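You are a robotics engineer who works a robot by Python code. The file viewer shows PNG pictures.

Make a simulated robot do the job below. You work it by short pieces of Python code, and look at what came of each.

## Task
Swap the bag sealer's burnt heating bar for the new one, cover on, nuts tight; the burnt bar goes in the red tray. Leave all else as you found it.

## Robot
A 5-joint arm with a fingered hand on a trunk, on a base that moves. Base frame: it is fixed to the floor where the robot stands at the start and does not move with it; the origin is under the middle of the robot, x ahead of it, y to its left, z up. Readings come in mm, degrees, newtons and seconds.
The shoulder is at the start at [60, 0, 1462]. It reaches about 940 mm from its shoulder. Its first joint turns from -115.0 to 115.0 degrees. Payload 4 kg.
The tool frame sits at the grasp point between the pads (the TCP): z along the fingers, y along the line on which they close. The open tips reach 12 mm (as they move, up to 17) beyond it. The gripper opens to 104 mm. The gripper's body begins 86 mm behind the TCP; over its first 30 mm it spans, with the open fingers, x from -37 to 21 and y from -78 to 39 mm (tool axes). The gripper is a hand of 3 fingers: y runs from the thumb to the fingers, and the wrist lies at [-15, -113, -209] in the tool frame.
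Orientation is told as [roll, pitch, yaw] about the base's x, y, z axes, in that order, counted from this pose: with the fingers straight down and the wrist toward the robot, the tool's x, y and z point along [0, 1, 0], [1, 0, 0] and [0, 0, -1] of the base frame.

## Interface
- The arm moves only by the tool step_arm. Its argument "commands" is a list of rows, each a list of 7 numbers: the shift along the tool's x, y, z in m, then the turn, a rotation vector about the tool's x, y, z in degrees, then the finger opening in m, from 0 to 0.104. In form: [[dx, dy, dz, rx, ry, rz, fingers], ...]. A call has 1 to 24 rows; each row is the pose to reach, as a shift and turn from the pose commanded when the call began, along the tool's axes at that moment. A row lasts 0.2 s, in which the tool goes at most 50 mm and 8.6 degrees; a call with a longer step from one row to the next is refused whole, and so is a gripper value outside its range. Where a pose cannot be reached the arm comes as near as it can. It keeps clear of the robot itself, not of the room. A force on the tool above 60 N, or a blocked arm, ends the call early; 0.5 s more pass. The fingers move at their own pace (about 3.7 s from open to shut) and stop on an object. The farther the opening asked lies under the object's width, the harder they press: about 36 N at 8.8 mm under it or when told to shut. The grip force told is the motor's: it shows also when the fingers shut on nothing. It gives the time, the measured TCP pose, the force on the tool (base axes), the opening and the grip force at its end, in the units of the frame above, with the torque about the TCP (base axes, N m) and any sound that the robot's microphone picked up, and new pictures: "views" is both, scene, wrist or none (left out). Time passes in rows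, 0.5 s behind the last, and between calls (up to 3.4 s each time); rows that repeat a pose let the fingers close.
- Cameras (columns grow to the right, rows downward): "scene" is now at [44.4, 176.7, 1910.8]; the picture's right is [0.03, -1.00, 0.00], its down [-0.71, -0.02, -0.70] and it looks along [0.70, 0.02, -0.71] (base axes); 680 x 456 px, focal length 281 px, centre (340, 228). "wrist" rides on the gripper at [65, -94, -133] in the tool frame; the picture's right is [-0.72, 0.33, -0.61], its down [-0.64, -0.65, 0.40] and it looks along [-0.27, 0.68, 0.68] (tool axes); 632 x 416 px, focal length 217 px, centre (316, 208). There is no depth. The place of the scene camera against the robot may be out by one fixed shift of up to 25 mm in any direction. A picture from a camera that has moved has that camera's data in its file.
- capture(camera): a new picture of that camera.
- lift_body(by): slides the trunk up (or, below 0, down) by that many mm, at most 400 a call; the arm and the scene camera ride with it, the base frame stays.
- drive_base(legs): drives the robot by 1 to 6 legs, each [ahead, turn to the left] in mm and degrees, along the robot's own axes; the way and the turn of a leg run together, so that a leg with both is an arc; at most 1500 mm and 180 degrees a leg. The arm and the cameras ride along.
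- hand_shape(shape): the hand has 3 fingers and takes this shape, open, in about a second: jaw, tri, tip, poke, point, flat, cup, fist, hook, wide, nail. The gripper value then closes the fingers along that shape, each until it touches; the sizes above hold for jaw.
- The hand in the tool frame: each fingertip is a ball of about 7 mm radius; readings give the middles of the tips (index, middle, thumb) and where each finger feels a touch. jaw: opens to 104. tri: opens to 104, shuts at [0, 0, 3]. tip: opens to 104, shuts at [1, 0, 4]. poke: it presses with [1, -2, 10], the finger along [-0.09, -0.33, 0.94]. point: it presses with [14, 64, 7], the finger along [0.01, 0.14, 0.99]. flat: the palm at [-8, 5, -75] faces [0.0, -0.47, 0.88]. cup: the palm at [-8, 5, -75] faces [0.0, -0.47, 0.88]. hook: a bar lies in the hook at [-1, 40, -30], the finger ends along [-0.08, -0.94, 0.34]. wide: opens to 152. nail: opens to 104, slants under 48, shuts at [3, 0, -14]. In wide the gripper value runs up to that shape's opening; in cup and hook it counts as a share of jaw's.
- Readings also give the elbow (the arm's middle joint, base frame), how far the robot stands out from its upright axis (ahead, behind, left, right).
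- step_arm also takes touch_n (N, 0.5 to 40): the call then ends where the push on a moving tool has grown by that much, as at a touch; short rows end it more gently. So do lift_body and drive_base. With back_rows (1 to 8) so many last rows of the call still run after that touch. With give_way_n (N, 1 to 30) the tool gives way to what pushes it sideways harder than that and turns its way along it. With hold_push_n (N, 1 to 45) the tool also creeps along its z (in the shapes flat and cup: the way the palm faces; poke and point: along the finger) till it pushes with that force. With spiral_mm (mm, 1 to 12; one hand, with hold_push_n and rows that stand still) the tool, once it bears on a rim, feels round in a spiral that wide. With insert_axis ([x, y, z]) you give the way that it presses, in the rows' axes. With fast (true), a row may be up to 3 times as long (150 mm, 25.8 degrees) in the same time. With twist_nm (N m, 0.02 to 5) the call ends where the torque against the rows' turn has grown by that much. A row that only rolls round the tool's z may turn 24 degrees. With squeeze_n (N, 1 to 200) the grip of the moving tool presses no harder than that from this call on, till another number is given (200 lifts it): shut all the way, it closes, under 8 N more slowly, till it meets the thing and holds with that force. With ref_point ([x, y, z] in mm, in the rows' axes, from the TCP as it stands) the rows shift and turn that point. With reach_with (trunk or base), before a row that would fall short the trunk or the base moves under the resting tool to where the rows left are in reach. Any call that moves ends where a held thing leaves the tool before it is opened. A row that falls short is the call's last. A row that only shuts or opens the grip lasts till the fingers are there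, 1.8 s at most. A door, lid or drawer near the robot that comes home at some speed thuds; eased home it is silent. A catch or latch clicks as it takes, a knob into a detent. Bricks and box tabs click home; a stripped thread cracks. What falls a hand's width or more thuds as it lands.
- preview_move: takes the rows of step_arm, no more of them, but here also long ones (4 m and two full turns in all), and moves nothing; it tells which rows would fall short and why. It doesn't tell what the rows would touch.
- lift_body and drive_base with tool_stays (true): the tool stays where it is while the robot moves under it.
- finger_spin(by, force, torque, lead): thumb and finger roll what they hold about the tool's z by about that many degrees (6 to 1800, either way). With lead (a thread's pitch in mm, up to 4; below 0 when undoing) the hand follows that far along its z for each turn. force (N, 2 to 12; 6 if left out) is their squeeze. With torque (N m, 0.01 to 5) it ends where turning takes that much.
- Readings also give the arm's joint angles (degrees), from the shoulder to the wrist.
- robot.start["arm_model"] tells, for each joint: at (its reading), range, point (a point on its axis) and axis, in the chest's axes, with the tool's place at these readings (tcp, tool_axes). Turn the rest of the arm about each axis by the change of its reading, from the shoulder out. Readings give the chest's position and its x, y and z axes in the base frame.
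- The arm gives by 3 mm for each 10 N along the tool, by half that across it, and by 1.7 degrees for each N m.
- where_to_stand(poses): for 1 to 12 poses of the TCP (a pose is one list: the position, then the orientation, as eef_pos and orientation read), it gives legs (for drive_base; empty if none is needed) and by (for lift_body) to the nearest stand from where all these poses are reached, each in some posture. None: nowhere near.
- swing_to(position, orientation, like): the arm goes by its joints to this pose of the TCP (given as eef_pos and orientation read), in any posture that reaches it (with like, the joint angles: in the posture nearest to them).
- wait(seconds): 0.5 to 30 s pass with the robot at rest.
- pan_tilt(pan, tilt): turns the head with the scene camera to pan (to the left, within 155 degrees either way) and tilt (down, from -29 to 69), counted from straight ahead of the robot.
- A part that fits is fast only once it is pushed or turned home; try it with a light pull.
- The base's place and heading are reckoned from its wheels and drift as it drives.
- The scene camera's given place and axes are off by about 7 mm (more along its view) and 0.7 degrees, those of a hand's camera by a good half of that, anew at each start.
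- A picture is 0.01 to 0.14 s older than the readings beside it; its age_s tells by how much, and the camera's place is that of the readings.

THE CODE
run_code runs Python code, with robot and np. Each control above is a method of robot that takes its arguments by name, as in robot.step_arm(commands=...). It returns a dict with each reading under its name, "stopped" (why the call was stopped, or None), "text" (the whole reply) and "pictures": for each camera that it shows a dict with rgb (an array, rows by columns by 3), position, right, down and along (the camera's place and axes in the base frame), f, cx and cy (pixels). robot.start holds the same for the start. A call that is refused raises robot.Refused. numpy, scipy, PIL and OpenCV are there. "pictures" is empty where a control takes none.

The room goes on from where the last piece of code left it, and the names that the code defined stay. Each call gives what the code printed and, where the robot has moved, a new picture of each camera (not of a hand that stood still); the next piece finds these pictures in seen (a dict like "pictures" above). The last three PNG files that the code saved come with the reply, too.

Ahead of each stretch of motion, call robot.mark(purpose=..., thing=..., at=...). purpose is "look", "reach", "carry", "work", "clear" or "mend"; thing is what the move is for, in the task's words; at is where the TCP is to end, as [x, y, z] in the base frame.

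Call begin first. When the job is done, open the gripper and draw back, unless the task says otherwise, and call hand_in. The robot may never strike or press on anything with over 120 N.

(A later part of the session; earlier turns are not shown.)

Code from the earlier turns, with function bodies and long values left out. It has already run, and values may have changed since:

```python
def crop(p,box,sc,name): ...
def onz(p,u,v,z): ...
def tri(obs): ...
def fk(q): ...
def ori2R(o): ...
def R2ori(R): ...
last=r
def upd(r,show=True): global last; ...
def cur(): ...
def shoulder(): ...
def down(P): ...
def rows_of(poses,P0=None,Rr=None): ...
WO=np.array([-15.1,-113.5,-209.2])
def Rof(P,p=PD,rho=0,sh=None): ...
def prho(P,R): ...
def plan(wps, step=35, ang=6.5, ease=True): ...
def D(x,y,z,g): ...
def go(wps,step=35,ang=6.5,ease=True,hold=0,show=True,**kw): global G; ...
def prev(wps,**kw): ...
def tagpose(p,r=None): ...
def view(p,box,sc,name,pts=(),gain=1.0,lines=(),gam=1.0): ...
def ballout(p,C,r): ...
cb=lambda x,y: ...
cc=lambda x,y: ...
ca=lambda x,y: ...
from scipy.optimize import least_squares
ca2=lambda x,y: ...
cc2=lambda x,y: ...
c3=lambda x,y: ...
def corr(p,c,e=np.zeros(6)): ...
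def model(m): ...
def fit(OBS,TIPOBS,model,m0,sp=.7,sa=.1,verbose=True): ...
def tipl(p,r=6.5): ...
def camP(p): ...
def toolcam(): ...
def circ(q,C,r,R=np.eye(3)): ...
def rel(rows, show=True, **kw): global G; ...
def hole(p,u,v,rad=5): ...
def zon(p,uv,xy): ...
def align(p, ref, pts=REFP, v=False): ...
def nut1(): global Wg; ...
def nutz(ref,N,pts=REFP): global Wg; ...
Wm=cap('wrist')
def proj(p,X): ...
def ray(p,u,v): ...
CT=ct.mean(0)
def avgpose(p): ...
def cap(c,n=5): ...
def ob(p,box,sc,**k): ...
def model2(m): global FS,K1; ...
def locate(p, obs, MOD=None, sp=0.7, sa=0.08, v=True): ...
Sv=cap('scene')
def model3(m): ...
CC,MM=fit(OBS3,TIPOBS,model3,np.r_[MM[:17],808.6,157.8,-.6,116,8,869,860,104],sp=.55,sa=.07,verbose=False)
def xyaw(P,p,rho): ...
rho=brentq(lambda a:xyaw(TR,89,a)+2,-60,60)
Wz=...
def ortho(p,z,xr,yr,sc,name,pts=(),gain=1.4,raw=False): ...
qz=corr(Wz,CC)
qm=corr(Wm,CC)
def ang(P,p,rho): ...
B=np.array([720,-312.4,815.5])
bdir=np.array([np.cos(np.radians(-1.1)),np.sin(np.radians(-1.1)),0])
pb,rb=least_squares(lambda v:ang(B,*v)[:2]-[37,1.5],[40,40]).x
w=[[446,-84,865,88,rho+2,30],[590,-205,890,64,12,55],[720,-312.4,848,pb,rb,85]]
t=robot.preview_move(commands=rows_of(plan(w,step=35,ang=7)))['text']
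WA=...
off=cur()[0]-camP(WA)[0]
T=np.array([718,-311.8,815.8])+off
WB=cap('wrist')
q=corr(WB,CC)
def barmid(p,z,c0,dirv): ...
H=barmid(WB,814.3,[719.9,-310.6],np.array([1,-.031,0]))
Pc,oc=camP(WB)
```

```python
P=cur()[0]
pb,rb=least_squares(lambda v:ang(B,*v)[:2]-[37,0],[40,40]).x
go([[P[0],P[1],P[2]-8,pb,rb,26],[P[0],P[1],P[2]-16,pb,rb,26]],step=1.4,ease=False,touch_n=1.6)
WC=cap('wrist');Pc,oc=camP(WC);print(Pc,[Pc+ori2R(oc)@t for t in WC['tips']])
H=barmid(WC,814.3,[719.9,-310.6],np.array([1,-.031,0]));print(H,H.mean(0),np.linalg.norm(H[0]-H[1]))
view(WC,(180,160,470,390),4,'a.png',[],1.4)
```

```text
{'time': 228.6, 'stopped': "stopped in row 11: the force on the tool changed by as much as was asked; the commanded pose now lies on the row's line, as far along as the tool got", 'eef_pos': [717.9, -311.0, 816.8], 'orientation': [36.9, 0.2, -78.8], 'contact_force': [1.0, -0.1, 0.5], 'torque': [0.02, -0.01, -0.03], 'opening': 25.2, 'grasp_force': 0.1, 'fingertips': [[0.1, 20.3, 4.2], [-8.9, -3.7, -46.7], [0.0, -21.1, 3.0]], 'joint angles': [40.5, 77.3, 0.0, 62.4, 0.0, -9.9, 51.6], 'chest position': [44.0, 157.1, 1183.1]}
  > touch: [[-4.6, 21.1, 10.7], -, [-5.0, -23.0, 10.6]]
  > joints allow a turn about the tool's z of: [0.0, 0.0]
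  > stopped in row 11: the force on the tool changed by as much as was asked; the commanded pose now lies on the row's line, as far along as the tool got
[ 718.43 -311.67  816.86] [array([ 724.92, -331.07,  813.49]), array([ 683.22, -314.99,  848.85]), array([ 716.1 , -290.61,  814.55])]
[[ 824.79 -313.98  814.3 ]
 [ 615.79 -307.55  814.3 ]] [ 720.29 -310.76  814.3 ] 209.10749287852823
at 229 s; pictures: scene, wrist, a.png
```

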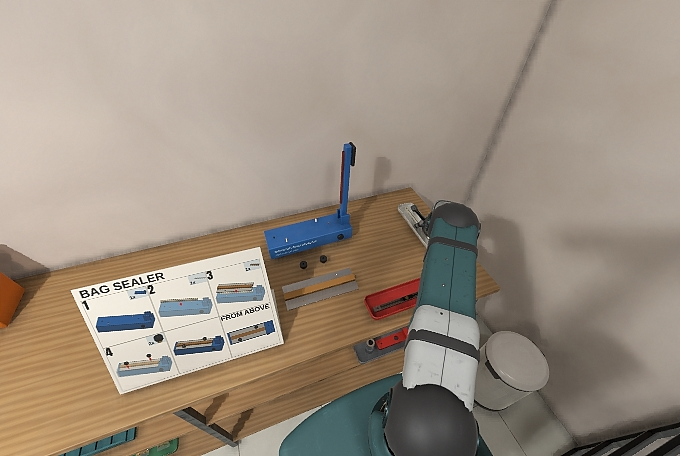

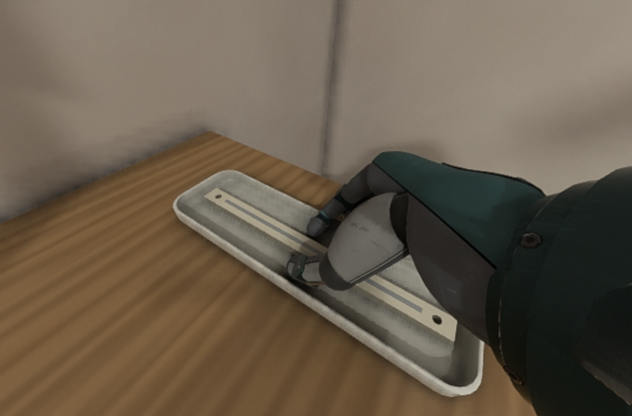

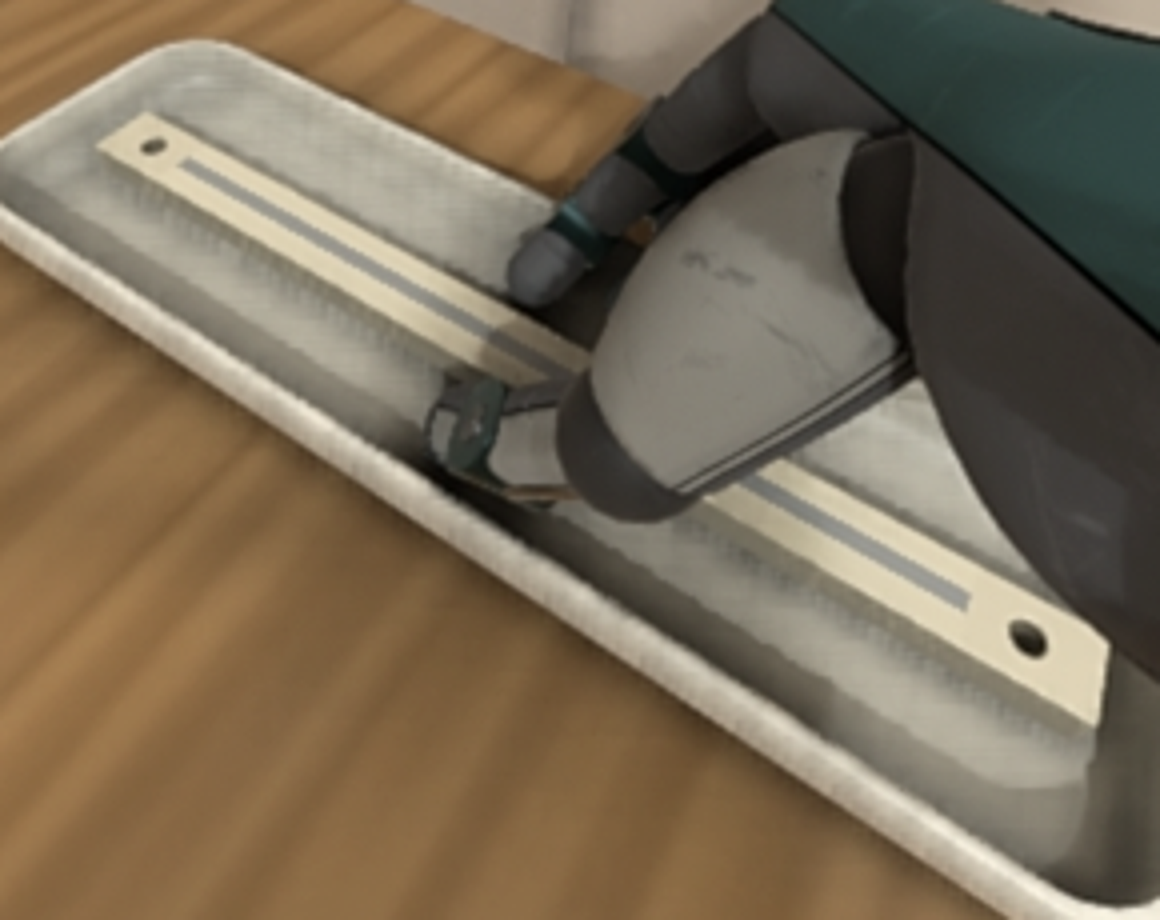

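```python
def wrel(rows,show=True,**kw):
    # rows: [dx,dy,dz (base, mm), grip]
    P,R=cur();Rr=Rof(P,*prho(P,R));return rel([[*(Rr.T@np.array(w[:3],float)),w[3]] for w in rows],show,**kw)
wrel([[0,0,-.8,20],[0,0,-.8,0],[0,0,-.8,0]],squeeze_n=8)
WD=cap('wrist');view(WD,(180,160,470,390),4,'a.png',[],1.4)
robot.mark(purpose="carry",thing="new heating bar",at=[620,-110,813])
if last['opening']>8 and last['grasp_force']>5:
    wrel([[0,0,z,0] for z in (2,5,9,14,19,23)])
    WE=cap('wrist');view(WE,(180,160,470,390),4,'b.png',[],1.4)
```

```text
{'time': 229.3, 'stopped': 'stopped in row 2: the held thing left the tool; the commanded pose is now the measured one', 'eef_pos': [718.2, -310.0, 815.2], 'orientation': [37.0, 0.3, -78.8], 'contact_force': [0.5, -0.4, 0.4], 'torque': [-0.01, 0.01, 0.03], 'opening': 22.6, 'grasp_force': 3.7, 'fingertips': [[0.6, 13.3, 2.7], [-8.6, -2.6, -51.1], [0.8, -15.1, 1.9]], 'joint angles': [40.5, 77.4, 0.0, 62.3, 0.0, -9.9, 51.6], 'chest position': [44.1, 157.1, 1183.1]}
  > touch: [[0.9, 9.2, 3.9], -, [-2.0, -9.2, 3.4]]
  > joints allow a turn about the tool's z of: [0.0, 0.0]
  > stopped in row 2: the held thing left the tool; the commanded pose is now the measured one
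at 229 s; pictures: scene, wrist, a.png
```

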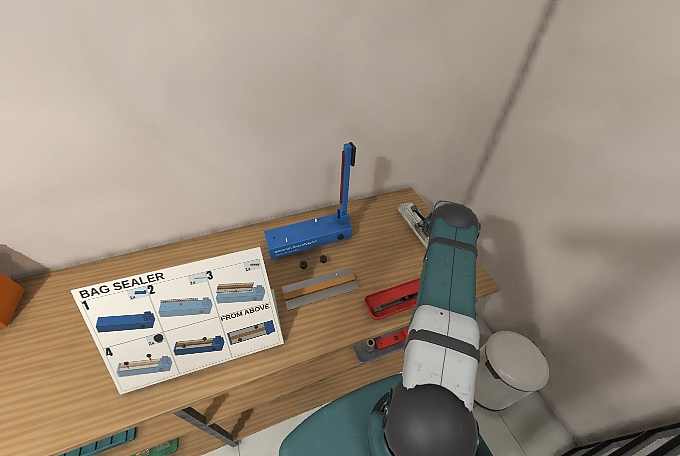

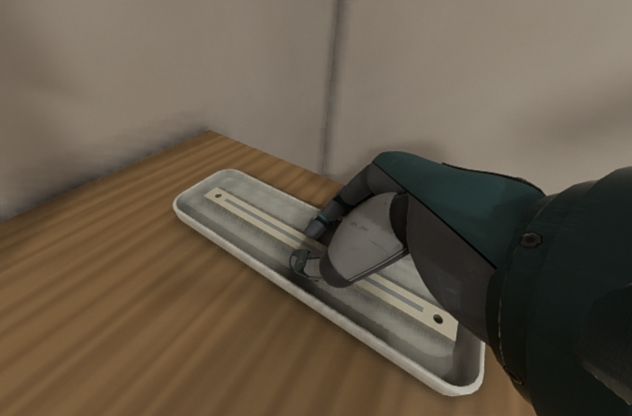

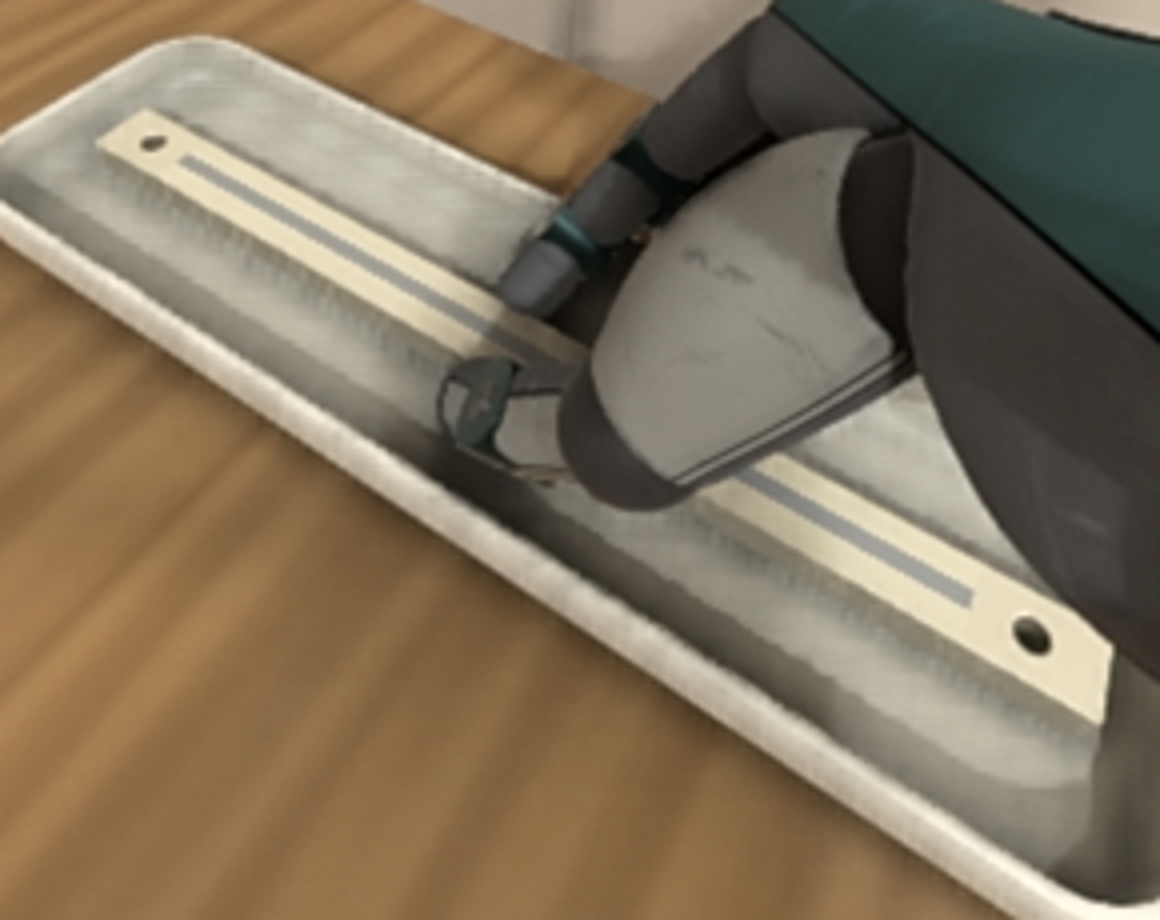

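```python
wrel([[0,0,-.5,0]],squeeze_n=8)
if last['opening']>8 and last['grasp_force']>5:
    wrel([[0,0,z,0] for z in (2,5,9,14,19,23)])
WE=cap('wrist');view(WE,(180,160,470,390),4,'b.png',[],1.4)
```

```text
{'time': 230.0, 'stopped': None, 'eef_pos': [718.2, -310.1, 815.5], 'orientation': [37.0, 0.2, -78.9], 'contact_force': [0.1, 0.6, 0.9], 'torque': [0.0, -0.01, -0.02], 'opening': 19.9, 'grasp_force': 5.0, 'fingertips': [[0.1, 14.7, 2.7], [-9.2, -3.0, -55.4], [0.8, -15.1, 1.9]], 'joint angles': [40.5, 77.4, 0.0, 62.3, 0.0, -9.9, 51.6], 'chest position': [44.1, 157.1, 1183.2]}
  > touch: [[0.6, 8.8, 3.5], -, [-2.9, -9.1, 3.9]]
  > joints allow a turn about the tool's z of: [0.0, 0.0]
at 230 s; pictures: scene, wrist, b.png
```

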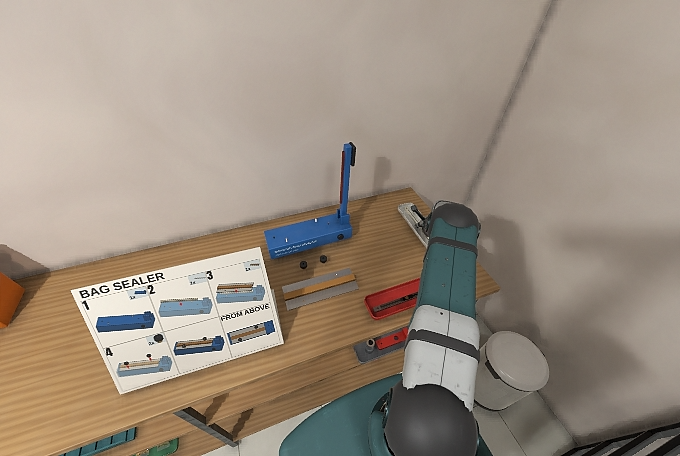

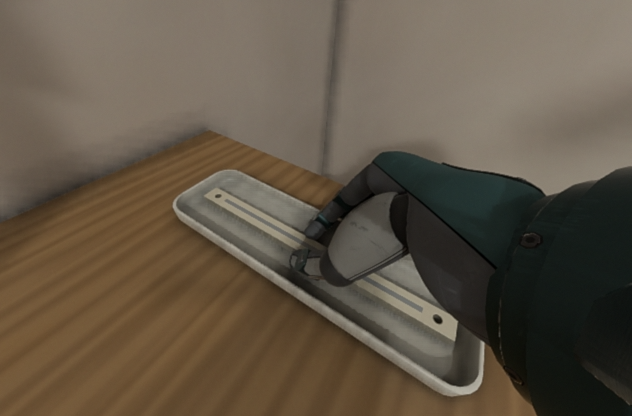

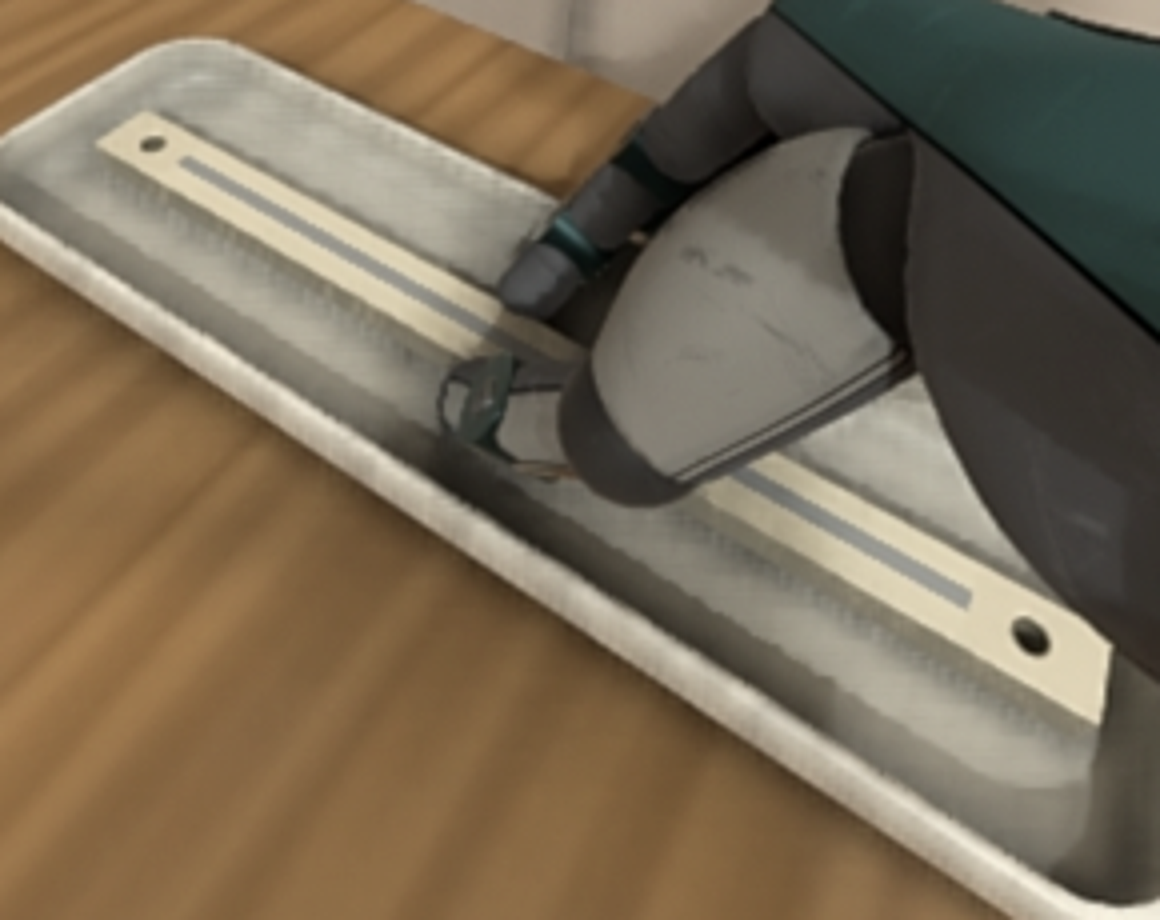

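```python
wrel([[0,0,z,0] for z in (0,1,3,6,10,14,19,23)])
WE=cap('wrist');view(WE,(180,160,470,390),4,'b.png',[],1.4)
```

```text
{'time': 231.8, 'stopped': 'stopped in row 8: the held thing left the tool; the commanded pose is now the measured one', 'eef_pos': [717.9, -310.8, 834.9], 'orientation': [37.0, 0.2, -78.7], 'contact_force': [-0.2, -0.3, 0.2], 'torque': [-0.06, -0.02, -0.02], 'opening': 8.6, 'grasp_force': 0.1, 'fingertips': [[1.3, 10.1, 3.1], [-8.6, -4.6, -53.2], [-0.2, -10.1, 1.6]], 'joint angles': [40.4, 74.6, 0.0, 64.6, 0.0, -9.4, 51.6], 'chest position': [44.0, 157.1, 1183.2]}
  > joints allow a turn about the tool's z of: [0.0, 0.0]
  > stopped in row 8: the held thing left the tool; the commanded pose is now the measured one
at 232 s; pictures: scene, wrist, b.png
```

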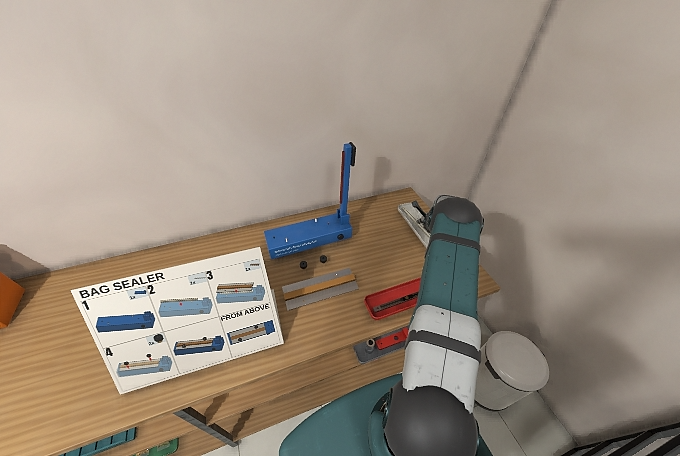

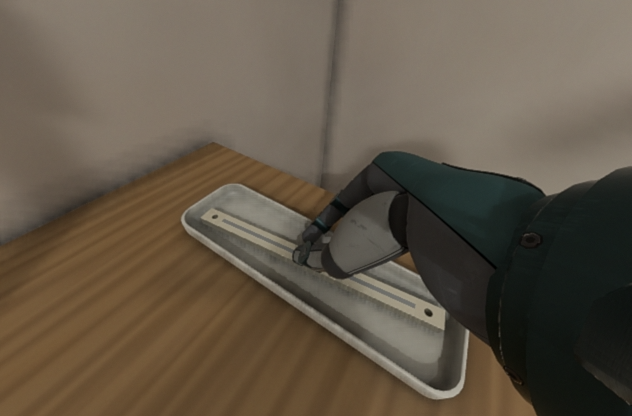

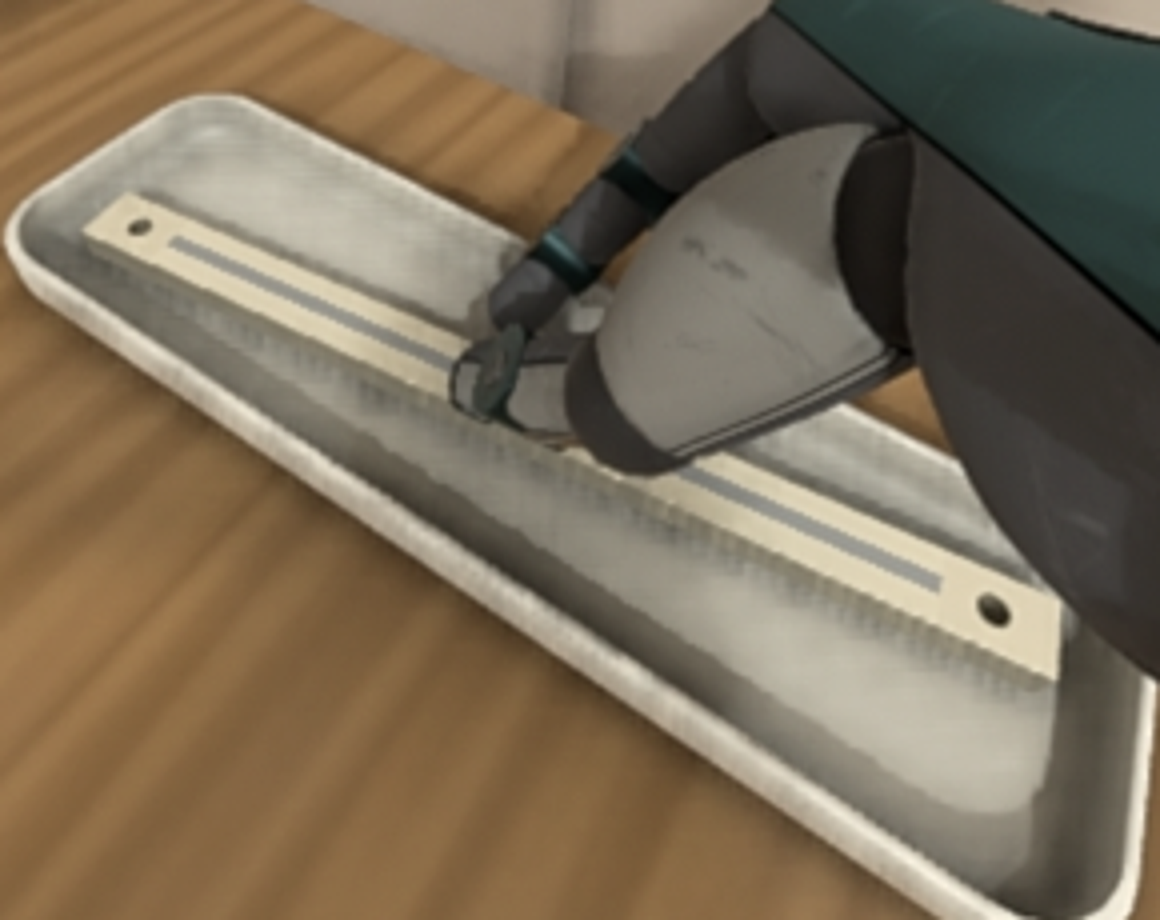

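```python
q=corr(WE,CC)
H=np.array([onz(q,*hole(WE,215,217,4),814.5),onz(q,*hole(WE,428.5,312.5,5.5),814.5)]);d=H[0]-H[1];print(H,H.mean(0),np.linalg.norm(d),np.degrees(np.arctan2(d[1],d[0])))
bdir=d/np.linalg.norm(d);BM=H.mean(0)
tc=toolcam()
for uv in[(332.5,237),(343,213),(341,210)]:
    o,dd=ray(tc,*uv);print(uv,o+dd*(-9-o[0])/dd[0])
robot.mark(purpose="mend",thing="new heating bar",at=[726,-310,806])
upd(robot.hand_shape(shape='nail'));G=104.
rel([[0,0,0,60],[0,0,0,27]])
WF=cap('wrist');view(WF,(265,170,425,300),7,'a.png',[],2,[ballout(tc,t,7) for t in WF['tips']])
```

```text
[[ 823.62 -301.74  814.5 ]
 [ 616.5  -319.53  814.5 ]] [ 720.06 -310.63  814.5 ] 207.88472898190483 4.910114667543625
(332.5, 237) [ -9.     9.68 -15.17]
(343, 213) [ -9.    37.06 -18.06]
(341, 210) [ -9.    44.08 -13.04]
{'time': 232.8, 'stopped': None, 'eef_pos': [718.0, -310.9, 834.8], 'orientation': [37.0, 0.2, -78.7], 'contact_force': [0.0, -0.4, -0.1], 'torque': [0.05, 0.0, 0.01], 'opening': 96.5, 'grasp_force': 0.1, 'fingertips': [[0.5, 55.7, 2.8], [-10.4, -4.2, -47.0], [-0.3, -56.4, 2.2]], 'joint angles': [40.4, 74.5, 0.0, 64.6, 0.0, -9.3, 51.6], 'chest position': [44.1, 157.1, 1183.1]}
{'time': 235.2, 'stopped': None, 'eef_pos': [718.0, -310.9, 834.8], 'orientation': [37.0, 0.2, -78.7], 'contact_force': [0.3, -0.5, 0.6], 'torque': [0.01, 0.0, -0.01], 'opening': 28.3, 'grasp_force': 0.0, 'fingertips': [[1.2, 19.9, -13.6], [-10.4, -4.2, -47.0], [1.8, -22.1, -15.0]], 'joint angles': [40.4, 74.5, 0.0, 64.6, 0.0, -9.3, 51.6], 'chest position': [44.1, 157.1, 1183.1]}
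  > mean force: [0.11, -0.04, 0.08]
  > joints allow a turn about the tool's z of: [0.0, 0.0]
at 235 s; pictures: scene, wrist, a.png
```

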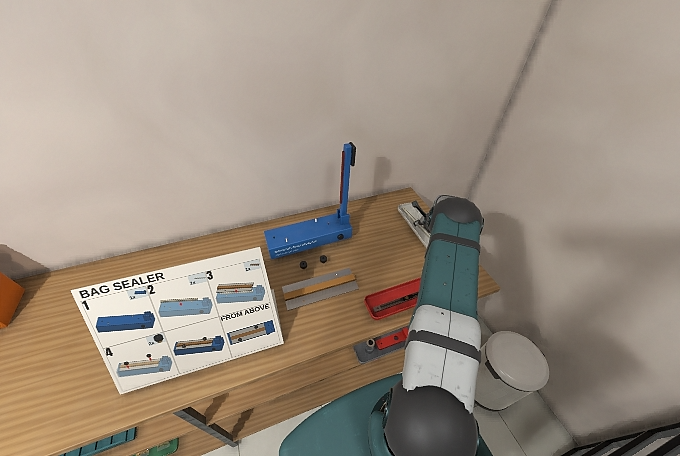

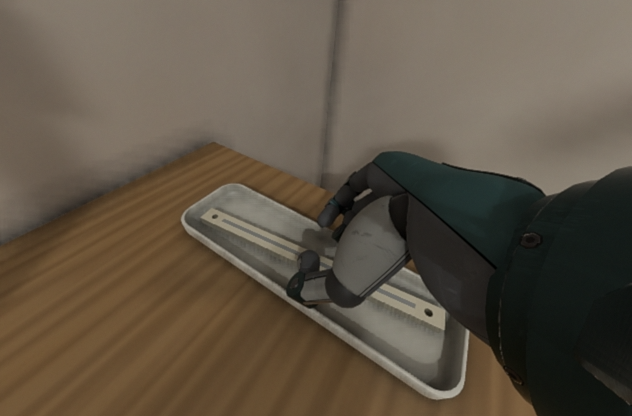

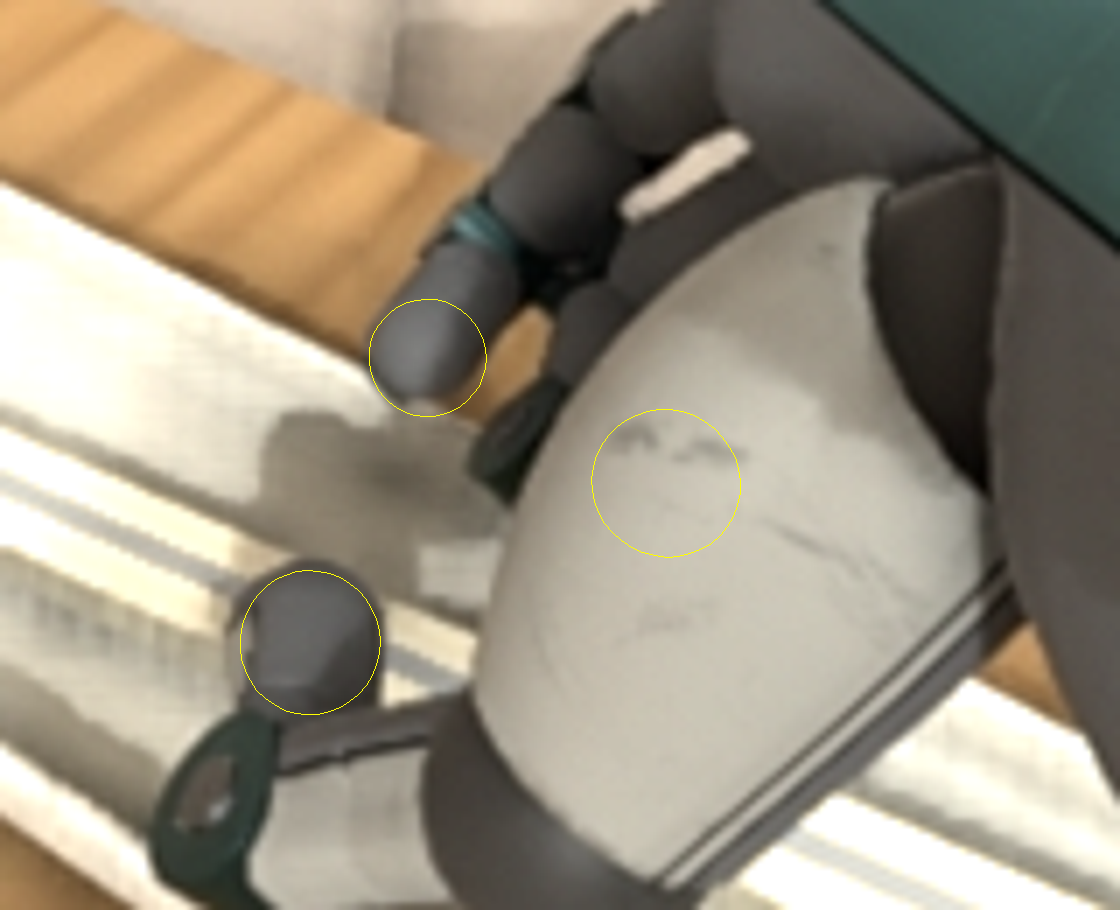

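```python
pb,rb=least_squares(lambda v:ang(B,*v)[:2]-[46,0],[40,40]).x;print(pb,rb,ang(B,pb,rb))
Rb=Rof(B,pb,rb);T=np.array([BM[0],BM[1],814.3])-Rb@[0,-.6,3.5];print(T)
robot.mark(purpose="mend",thing="new heating bar",at=list(T))
upd(robot.hand_shape(shape='tip'),False);G=104.
T=T+cur()[0]-camP(WF)[0]
go([[T[0],T[1],831,pb,rb,28],[T[0],T[1],826,pb,rb,25]],step=1.5,ang=.9,ease=False,show=False)
WG=cap('wrist');Pc,oc=camP(WG);tp=[Pc+ori2R(oc)@t for t in WG['tips']];print(last['stopped'],last['opening'],last.get('touch'),Pc,oc,tp,(tp[0]+tp[2])/2)
H=barmid(WG,814.4,BM[:2],bdir);print(H,H.mean(0),np.linalg.norm(H[0]-H[1]))
```

```text
33.69684315656196 59.83786173782319 [46.   -0.    1.26]
[ 717.62 -311.5   816.73]
None 26.0 None [ 716.12 -311.67  825.94] [ 45.7    0.03 -83.85] [array([ 721.35, -331.42,  822.22]), array([ 675.01, -311.88,  851.33]), array([ 715.95, -290.66,  823.65])] [ 718.65 -311.04  822.94]
code21:7: RuntimeWarning: invalid value encountered in scalar divide
  u,v=(w*xx).sum()/w.sum(),(w*yy).sum()/w.sum()
numpy/_core/fromnumeric.py:3860: RuntimeWarning: Mean of empty slice.
  return _methods._mean(a, axis=axis, dtype=dtype,
numpy/_core/_methods.py:144: RuntimeWarning: invalid value encountered in scalar divide
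  ret = ret.dtype.type(ret / rcount)
[[ 822.7  -302.57  814.4 ]
 [    nan     nan     nan]] [nan nan nan] nan
at 240 s; pictures: scene, wrist
```

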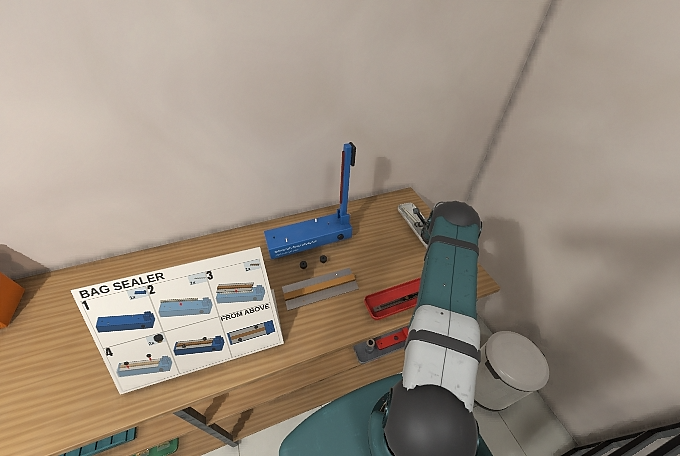

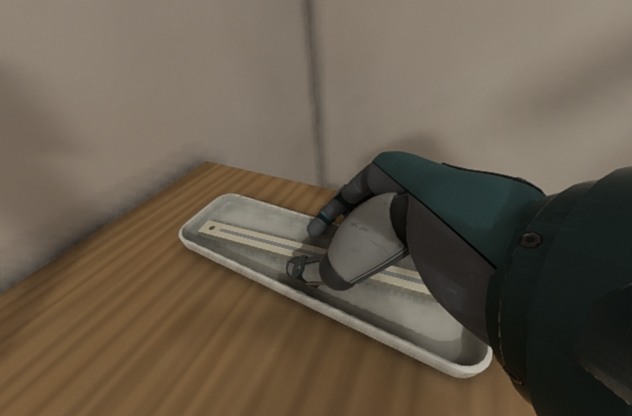

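```python
wrel([[.3,-.3,-z,25] for z in np.arange(1.5,13.6,1.5)],touch_n=1.6)
WH=cap('wrist');print(camP(WH))
if last['touch'][1] in (None,'-'):
    dn=list(cur()[1].T@[0,0,-1.])
    r=upd(robot.step_arm(commands=[[0,0,0,0,0,0,.025]]*2+[[0,0,0,0,0,0,0]]*7,squeeze_n=5,hold_push_n=4,insert_axis=dn));G=0
    WI=cap('wrist');print(camP(WI));view(WI,(180,160,470,390),4,'b.png',[],1.4)
```

```text
{'time': 242.3, 'stopped': "stopped in row 9: the force on the tool changed by as much as was asked; the commanded pose now lies on the row's line, as far along as the tool got", 'eef_pos': [717.4, -310.7, 815.3], 'orientation': [45.8, 0.0, -83.8], 'contact_force': [0.3, -0.6, 1.0], 'torque': [0.01, 0.01, -0.02], 'opening': 26.0, 'grasp_force': 0.1, 'fingertips': [[-0.5, 20.2, 4.8], [-10.4, -4.2, -47.0], [-0.2, -20.9, 3.1]], 'joint angles': [40.6, 78.0, 0.0, 66.1, 0.0, -20.3, 59.6], 'chest position': [44.0, 157.2, 1183.1]}
  > touch: [-, -, [-4.6, -22.4, 12.2]]
  > joints allow a turn about the tool's z of: [0.0, 0.0]
  > stopped in row 9: the force on the tool changed by as much as was asked; the commanded pose now lies on the row's line, as far along as the tool got
(array([ 717.48, -311.49,  815.68]), array([ 45.73,  -0.01, -83.79]))
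{'time': 244.9, 'stopped': None, 'eef_pos': [719.0, -311.2, 815.6], 'orientation': [45.9, -0.1, -83.7], 'contact_force': [-0.5, 0.5, 4.4], 'torque': [-0.03, -0.03, -0.01], 'opening': 8.1, 'grasp_force': 5.2, 'fingertips': [[0.0, 12.2, 4.0], [-8.1, -3.2, -56.3], [1.3, -14.3, 3.1]], 'joint angles': [40.5, 78.4, 0.0, 65.6, 0.0, -20.2, 59.7], 'chest position': [43.7, 157.4, 1183.2]}
  > mean force: [-0.1, 0.06, 3.64]
  > touch: [[-0.8, 8.8, 6.5], -, [-0.2, -9.3, 4.6]]
  > joints allow a turn about the tool's z of: [0.0, 0.0]
(array([ 719.33, -312.48,  815.56]), array([ 45.88,  -0.12, -83.72]))
at 245 s; pictures: scene, wrist, b.png
```

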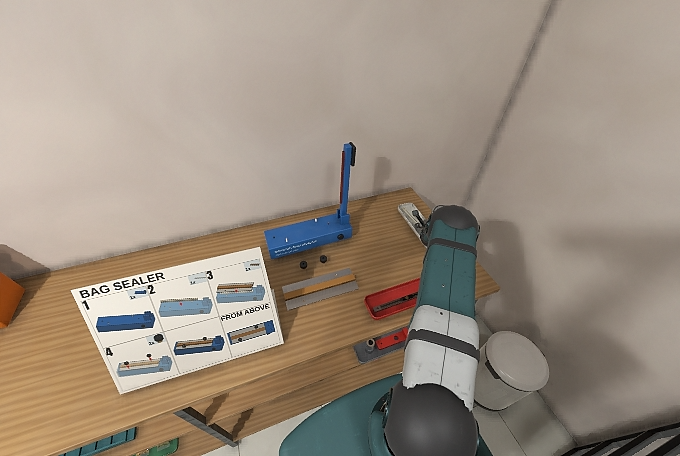

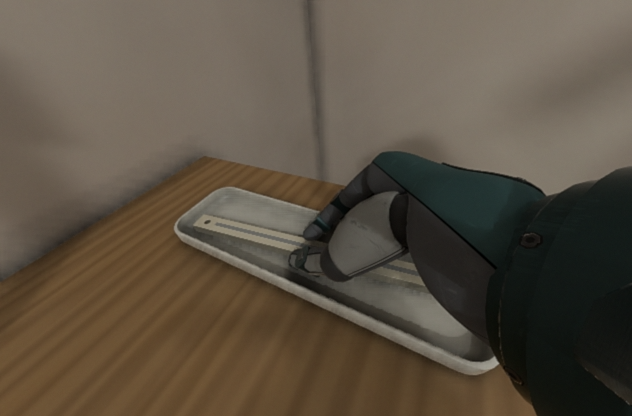

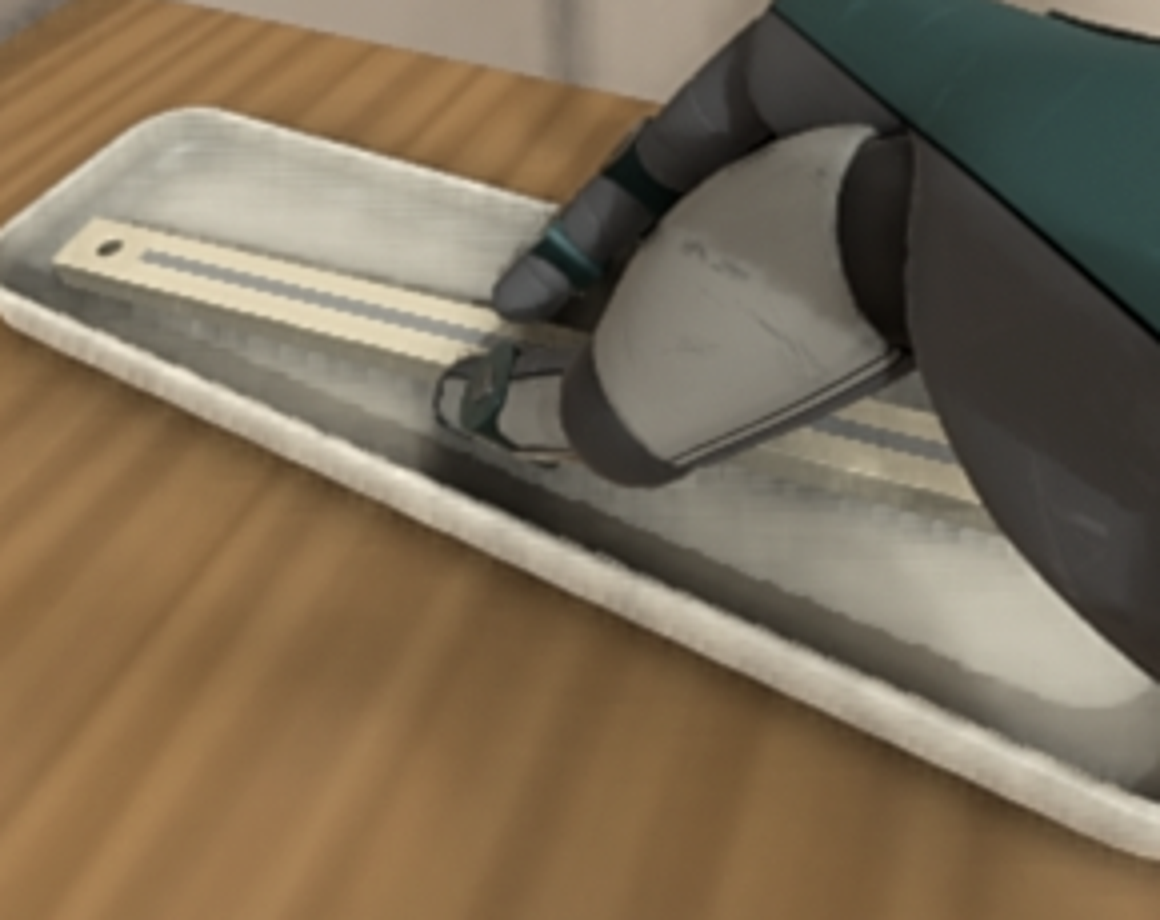

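```python
robot.mark(purpose="carry",thing="new heating bar",at=[620,-110,813])
wrel([[0,0,z,0] for z in (2,5,9,14,19,22)])
WJ=cap('wrist');view(WJ,(180,160,470,390),4,'b.png',[],1.4)
```

```text
{'time': 246.5, 'stopped': None, 'eef_pos': [718.7, -310.9, 834.8], 'orientation': [45.6, 0.0, -83.7], 'contact_force': [-0.5, -0.2, -0.1], 'torque': [-0.01, 0.01, 0.02], 'opening': 11.7, 'grasp_force': 3.1, 'fingertips': [[1.1, 11.6, 4.7], [-8.1, -3.2, -53.3], [0.5, -14.0, 3.3]], 'joint angles': [40.5, 75.3, 0.0, 68.1, 0.0, -19.5, 59.6], 'chest position': [44.2, 157.1, 1183.1]}
  > touch: [[0.2, 6.7, 4.0], -, [-1.4, -8.0, 3.5]]
  > joints allow a turn about the tool's z of: [0.0, 0.0]
at 247 s; pictures: scene, wrist, b.png
```

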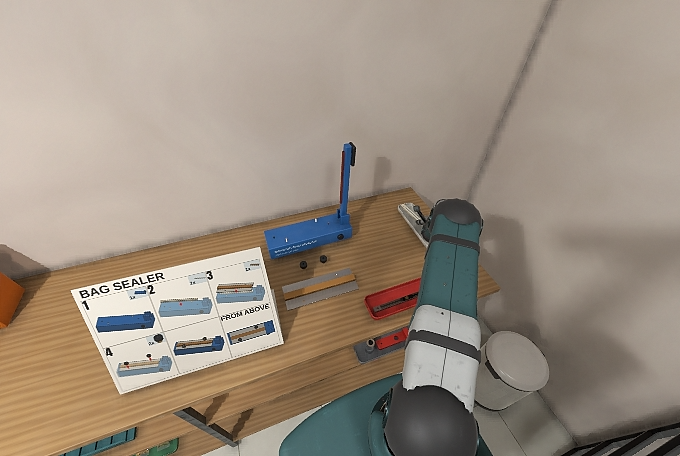

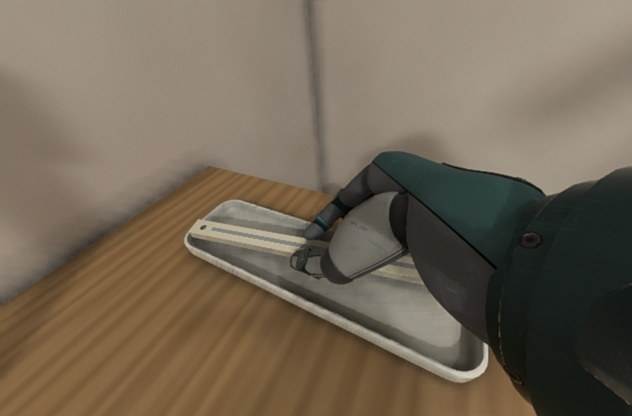

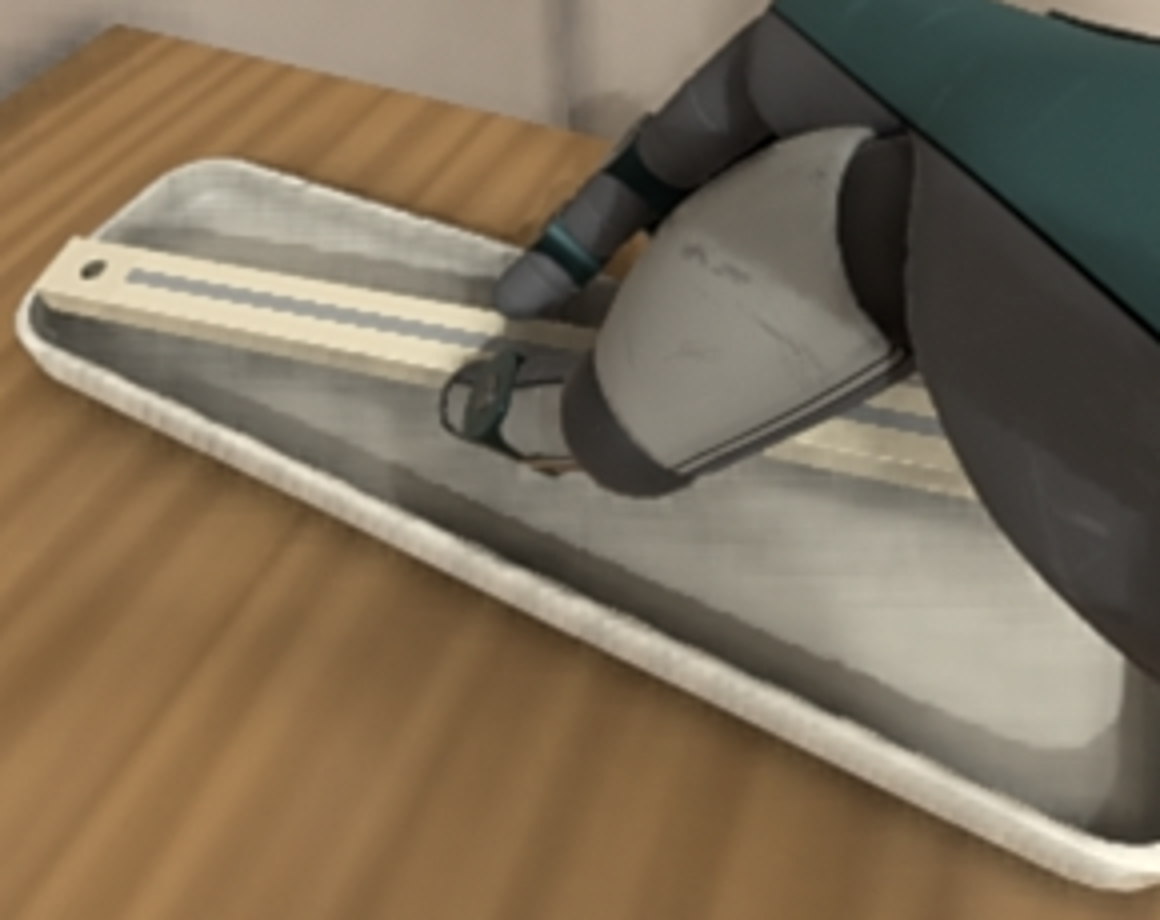

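```python
go([[716,-303,846,pb,rb,0],[680,-225,843,pb,rb,0],[628,-122,822,pb,rb,0]],step=22)
WK=cap('wrist',3);view(WK,(180,160,470,390),4,'b.png',[],1.4)
```

```text
{'time': 249.5, 'stopped': None, 'eef_pos': [629.3, -122.6, 821.7], 'orientation': [46.4, -0.1, -75.7], 'contact_force': [-0.5, 0.5, -1.1], 'torque': [-0.02, 0.0, -0.01], 'opening': 10.7, 'grasp_force': 3.1, 'fingertips': [[1.3, 13.8, 3.2], [-8.1, -3.2, -53.3], [0.3, -14.2, 2.5]], 'joint angles': [32.2, 63.1, 0.0, 110.0, 0.0, -49.7, 60.2], 'chest position': [44.2, 157.1, 1183.2]}
  > touch: [[0.8, 7.1, 3.3], -, [-1.0, -8.4, 5.3]]
  > joints allow a turn about the tool's z of: [0.0, 0.0]
at 250 s; pictures: scene, wrist, b.png
```

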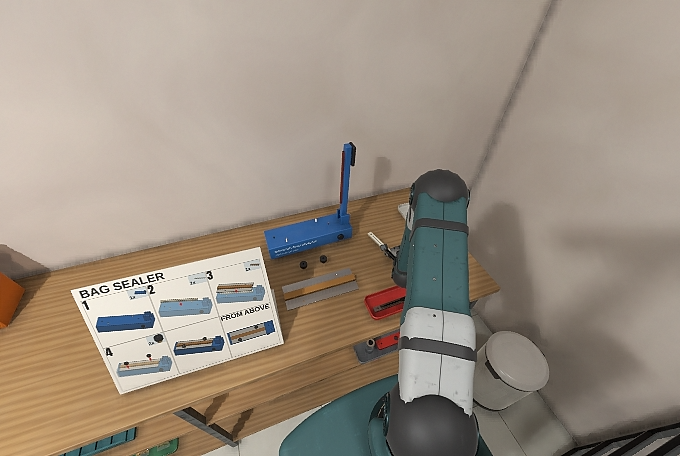

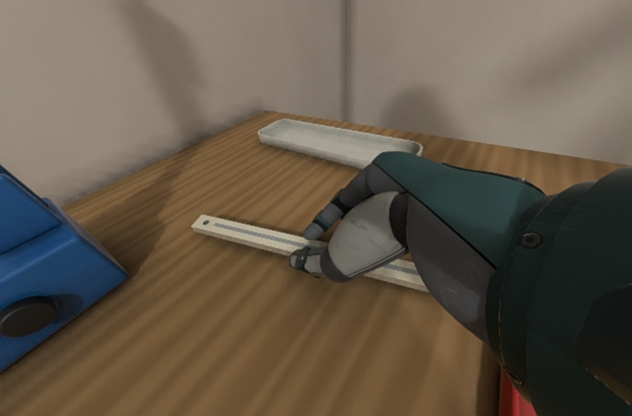

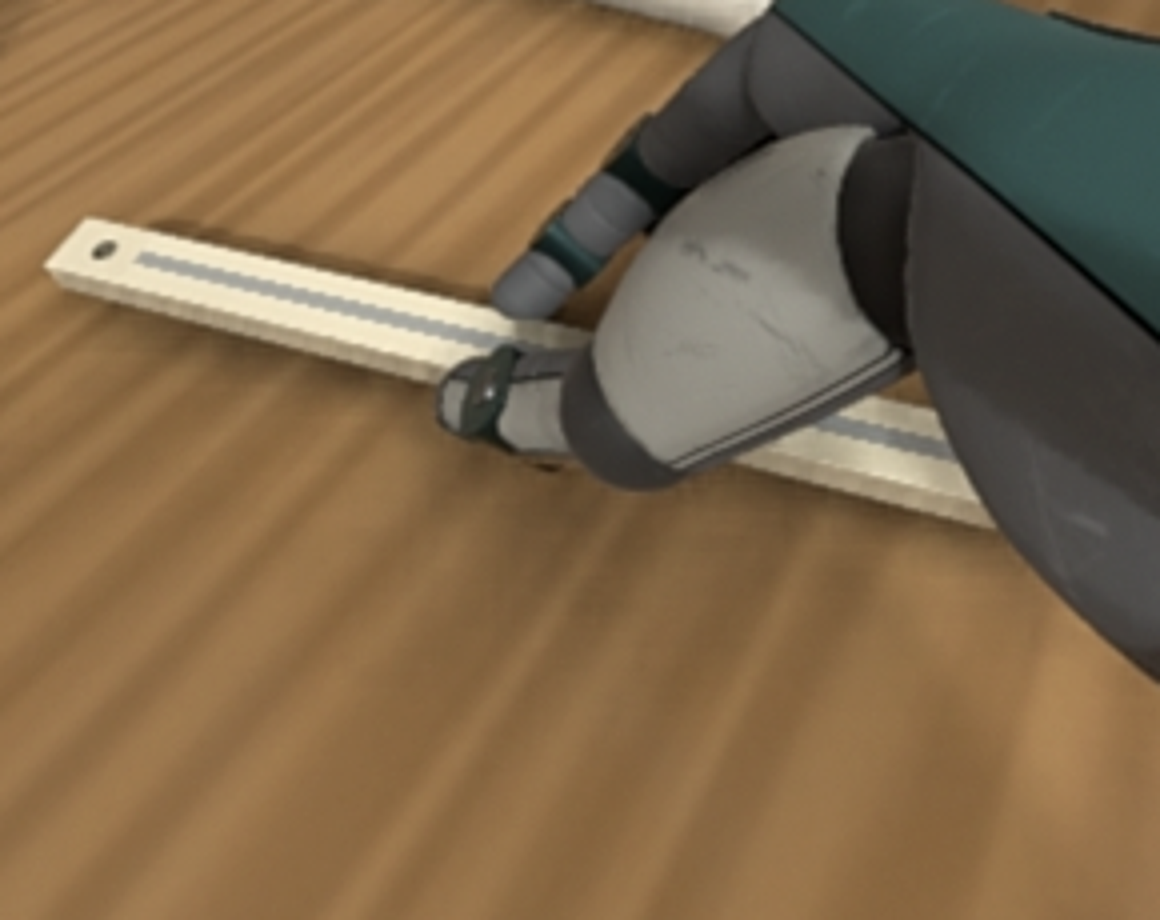

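```python
P,R=cur();PP=np.array([.3,-.5,3.7]);c0=P+R@PP
def bdirof(R): y=R[:,1];d=np.array([-y[1],y[0],0]);return d/np.linalg.norm(d)
E0=c0+115.5*bdirof(R);E1=np.array([724,-48,0.]);print(c0,E0)
def pose_for(E,th,z):
    pr=least_squares(lambda v:ang(B,*v)[:2]-[th,0],[45,th]).x;T=np.array([640,-110,z])
    for i in range(12):
        Rr=Rof(T,*pr);c=E-115.5*bdirof(Rr);c[2]=z;T=c-Rr@PP
    return T,Rof(T,*pr),0.
seq=[(.12,46,819),(.4,45.5,819),(.7,44.5,818.5),(.92,43,818),(1,41,817)]+[(1,th,z) for th,z in zip(np.linspace(38,0,15),np.linspace(816,812,15))]
out=[pose_for(E0+(E1-E0)*u,th,z) for u,th,z in seq]
for T,Rr,_ in out[::3]+out[-1:]: print(T,R2ori(Rr),'near end',(T-115.5*bdirof(Rr))[:2])
t=robot.preview_move(commands=rows_of(out))['text'];print(t)
if t.startswith('every'):
    robot.mark(purpose="carry",thing="new heating bar",at=list(out[-1][0]))
    upd(robot.step_arm(commands=rows_of(out)))
    WL=cap('wrist',3);view(WL,(140,120,420,350),4,'b.png',[],1.3)
```

```text
[ 631.97 -121.41  819.36] [743.9  -92.88 819.36]
[ 627.21 -118.28  821.35] [ 46.     0.   -75.16] near end [ 515.56 -147.86]
[613.42 -88.98 820.5 ] [ 43.    -0.   -71.81] near end [ 503.69 -125.04]
[615.41 -93.87 818.56] [ 35.29  -0.   -67.34] near end [ 508.82 -138.36]
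[ 621.04 -104.53  818.01] [ 27.14  -0.   -61.47] near end [ 519.56 -159.69]
[ 629.73 -117.28  817.4 ] [ 19.    -0.   -53.93] near end [ 536.38 -185.29]
[ 642.56 -131.3   816.72] [ 10.86   0.   -44.6 ] near end [ 561.47 -213.54]
[ 659.99 -144.71  815.97] [  2.71  -0.   -33.74] near end [ 595.83 -240.75]
[ 666.7  -148.63  815.7 ] [  0.     0.   -29.91] near end [ 609.11 -248.75]
every row is in reach
fingertips at the last pose, as now bent (base frame): [[678.0, -153.0, 812.0], [660.0, -153.0, 870.0], [655.0, -140.0, 813.0]]
{'time': 252.5, 'stopped': 'stopped in row 14: the held thing left the tool; the commanded pose is now the measured one', 'eef_pos': [627.4, -116.7, 818.9], 'orientation': [18.9, 0.1, -53.9], 'contact_force': [-0.6, 1.5, 1.2], 'torque': [0.04, 0.05, -0.03], 'opening': 7.2, 'grasp_force': 4.2, 'fingertips': [[0.5, 5.3, 2.5], [-8.1, -3.2, -53.3], [1.1, -8.5, 2.1]], 'joint angles': [31.0, 57.1, 0.0, 104.1, 0.0, -22.1, 29.7], 'chest position': [44.0, 157.3, 1183.2]}
  > touch: [[-3.2, 6.2, 9.7], -, [-4.5, -9.2, 10.1]]
  > joints allow a turn about the tool's z of: [0.0, 0.0]
  > stopped in row 14: the held thing left the tool; the commanded pose is now the measured one
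at 252 s; pictures: scene, wrist, b.png
```

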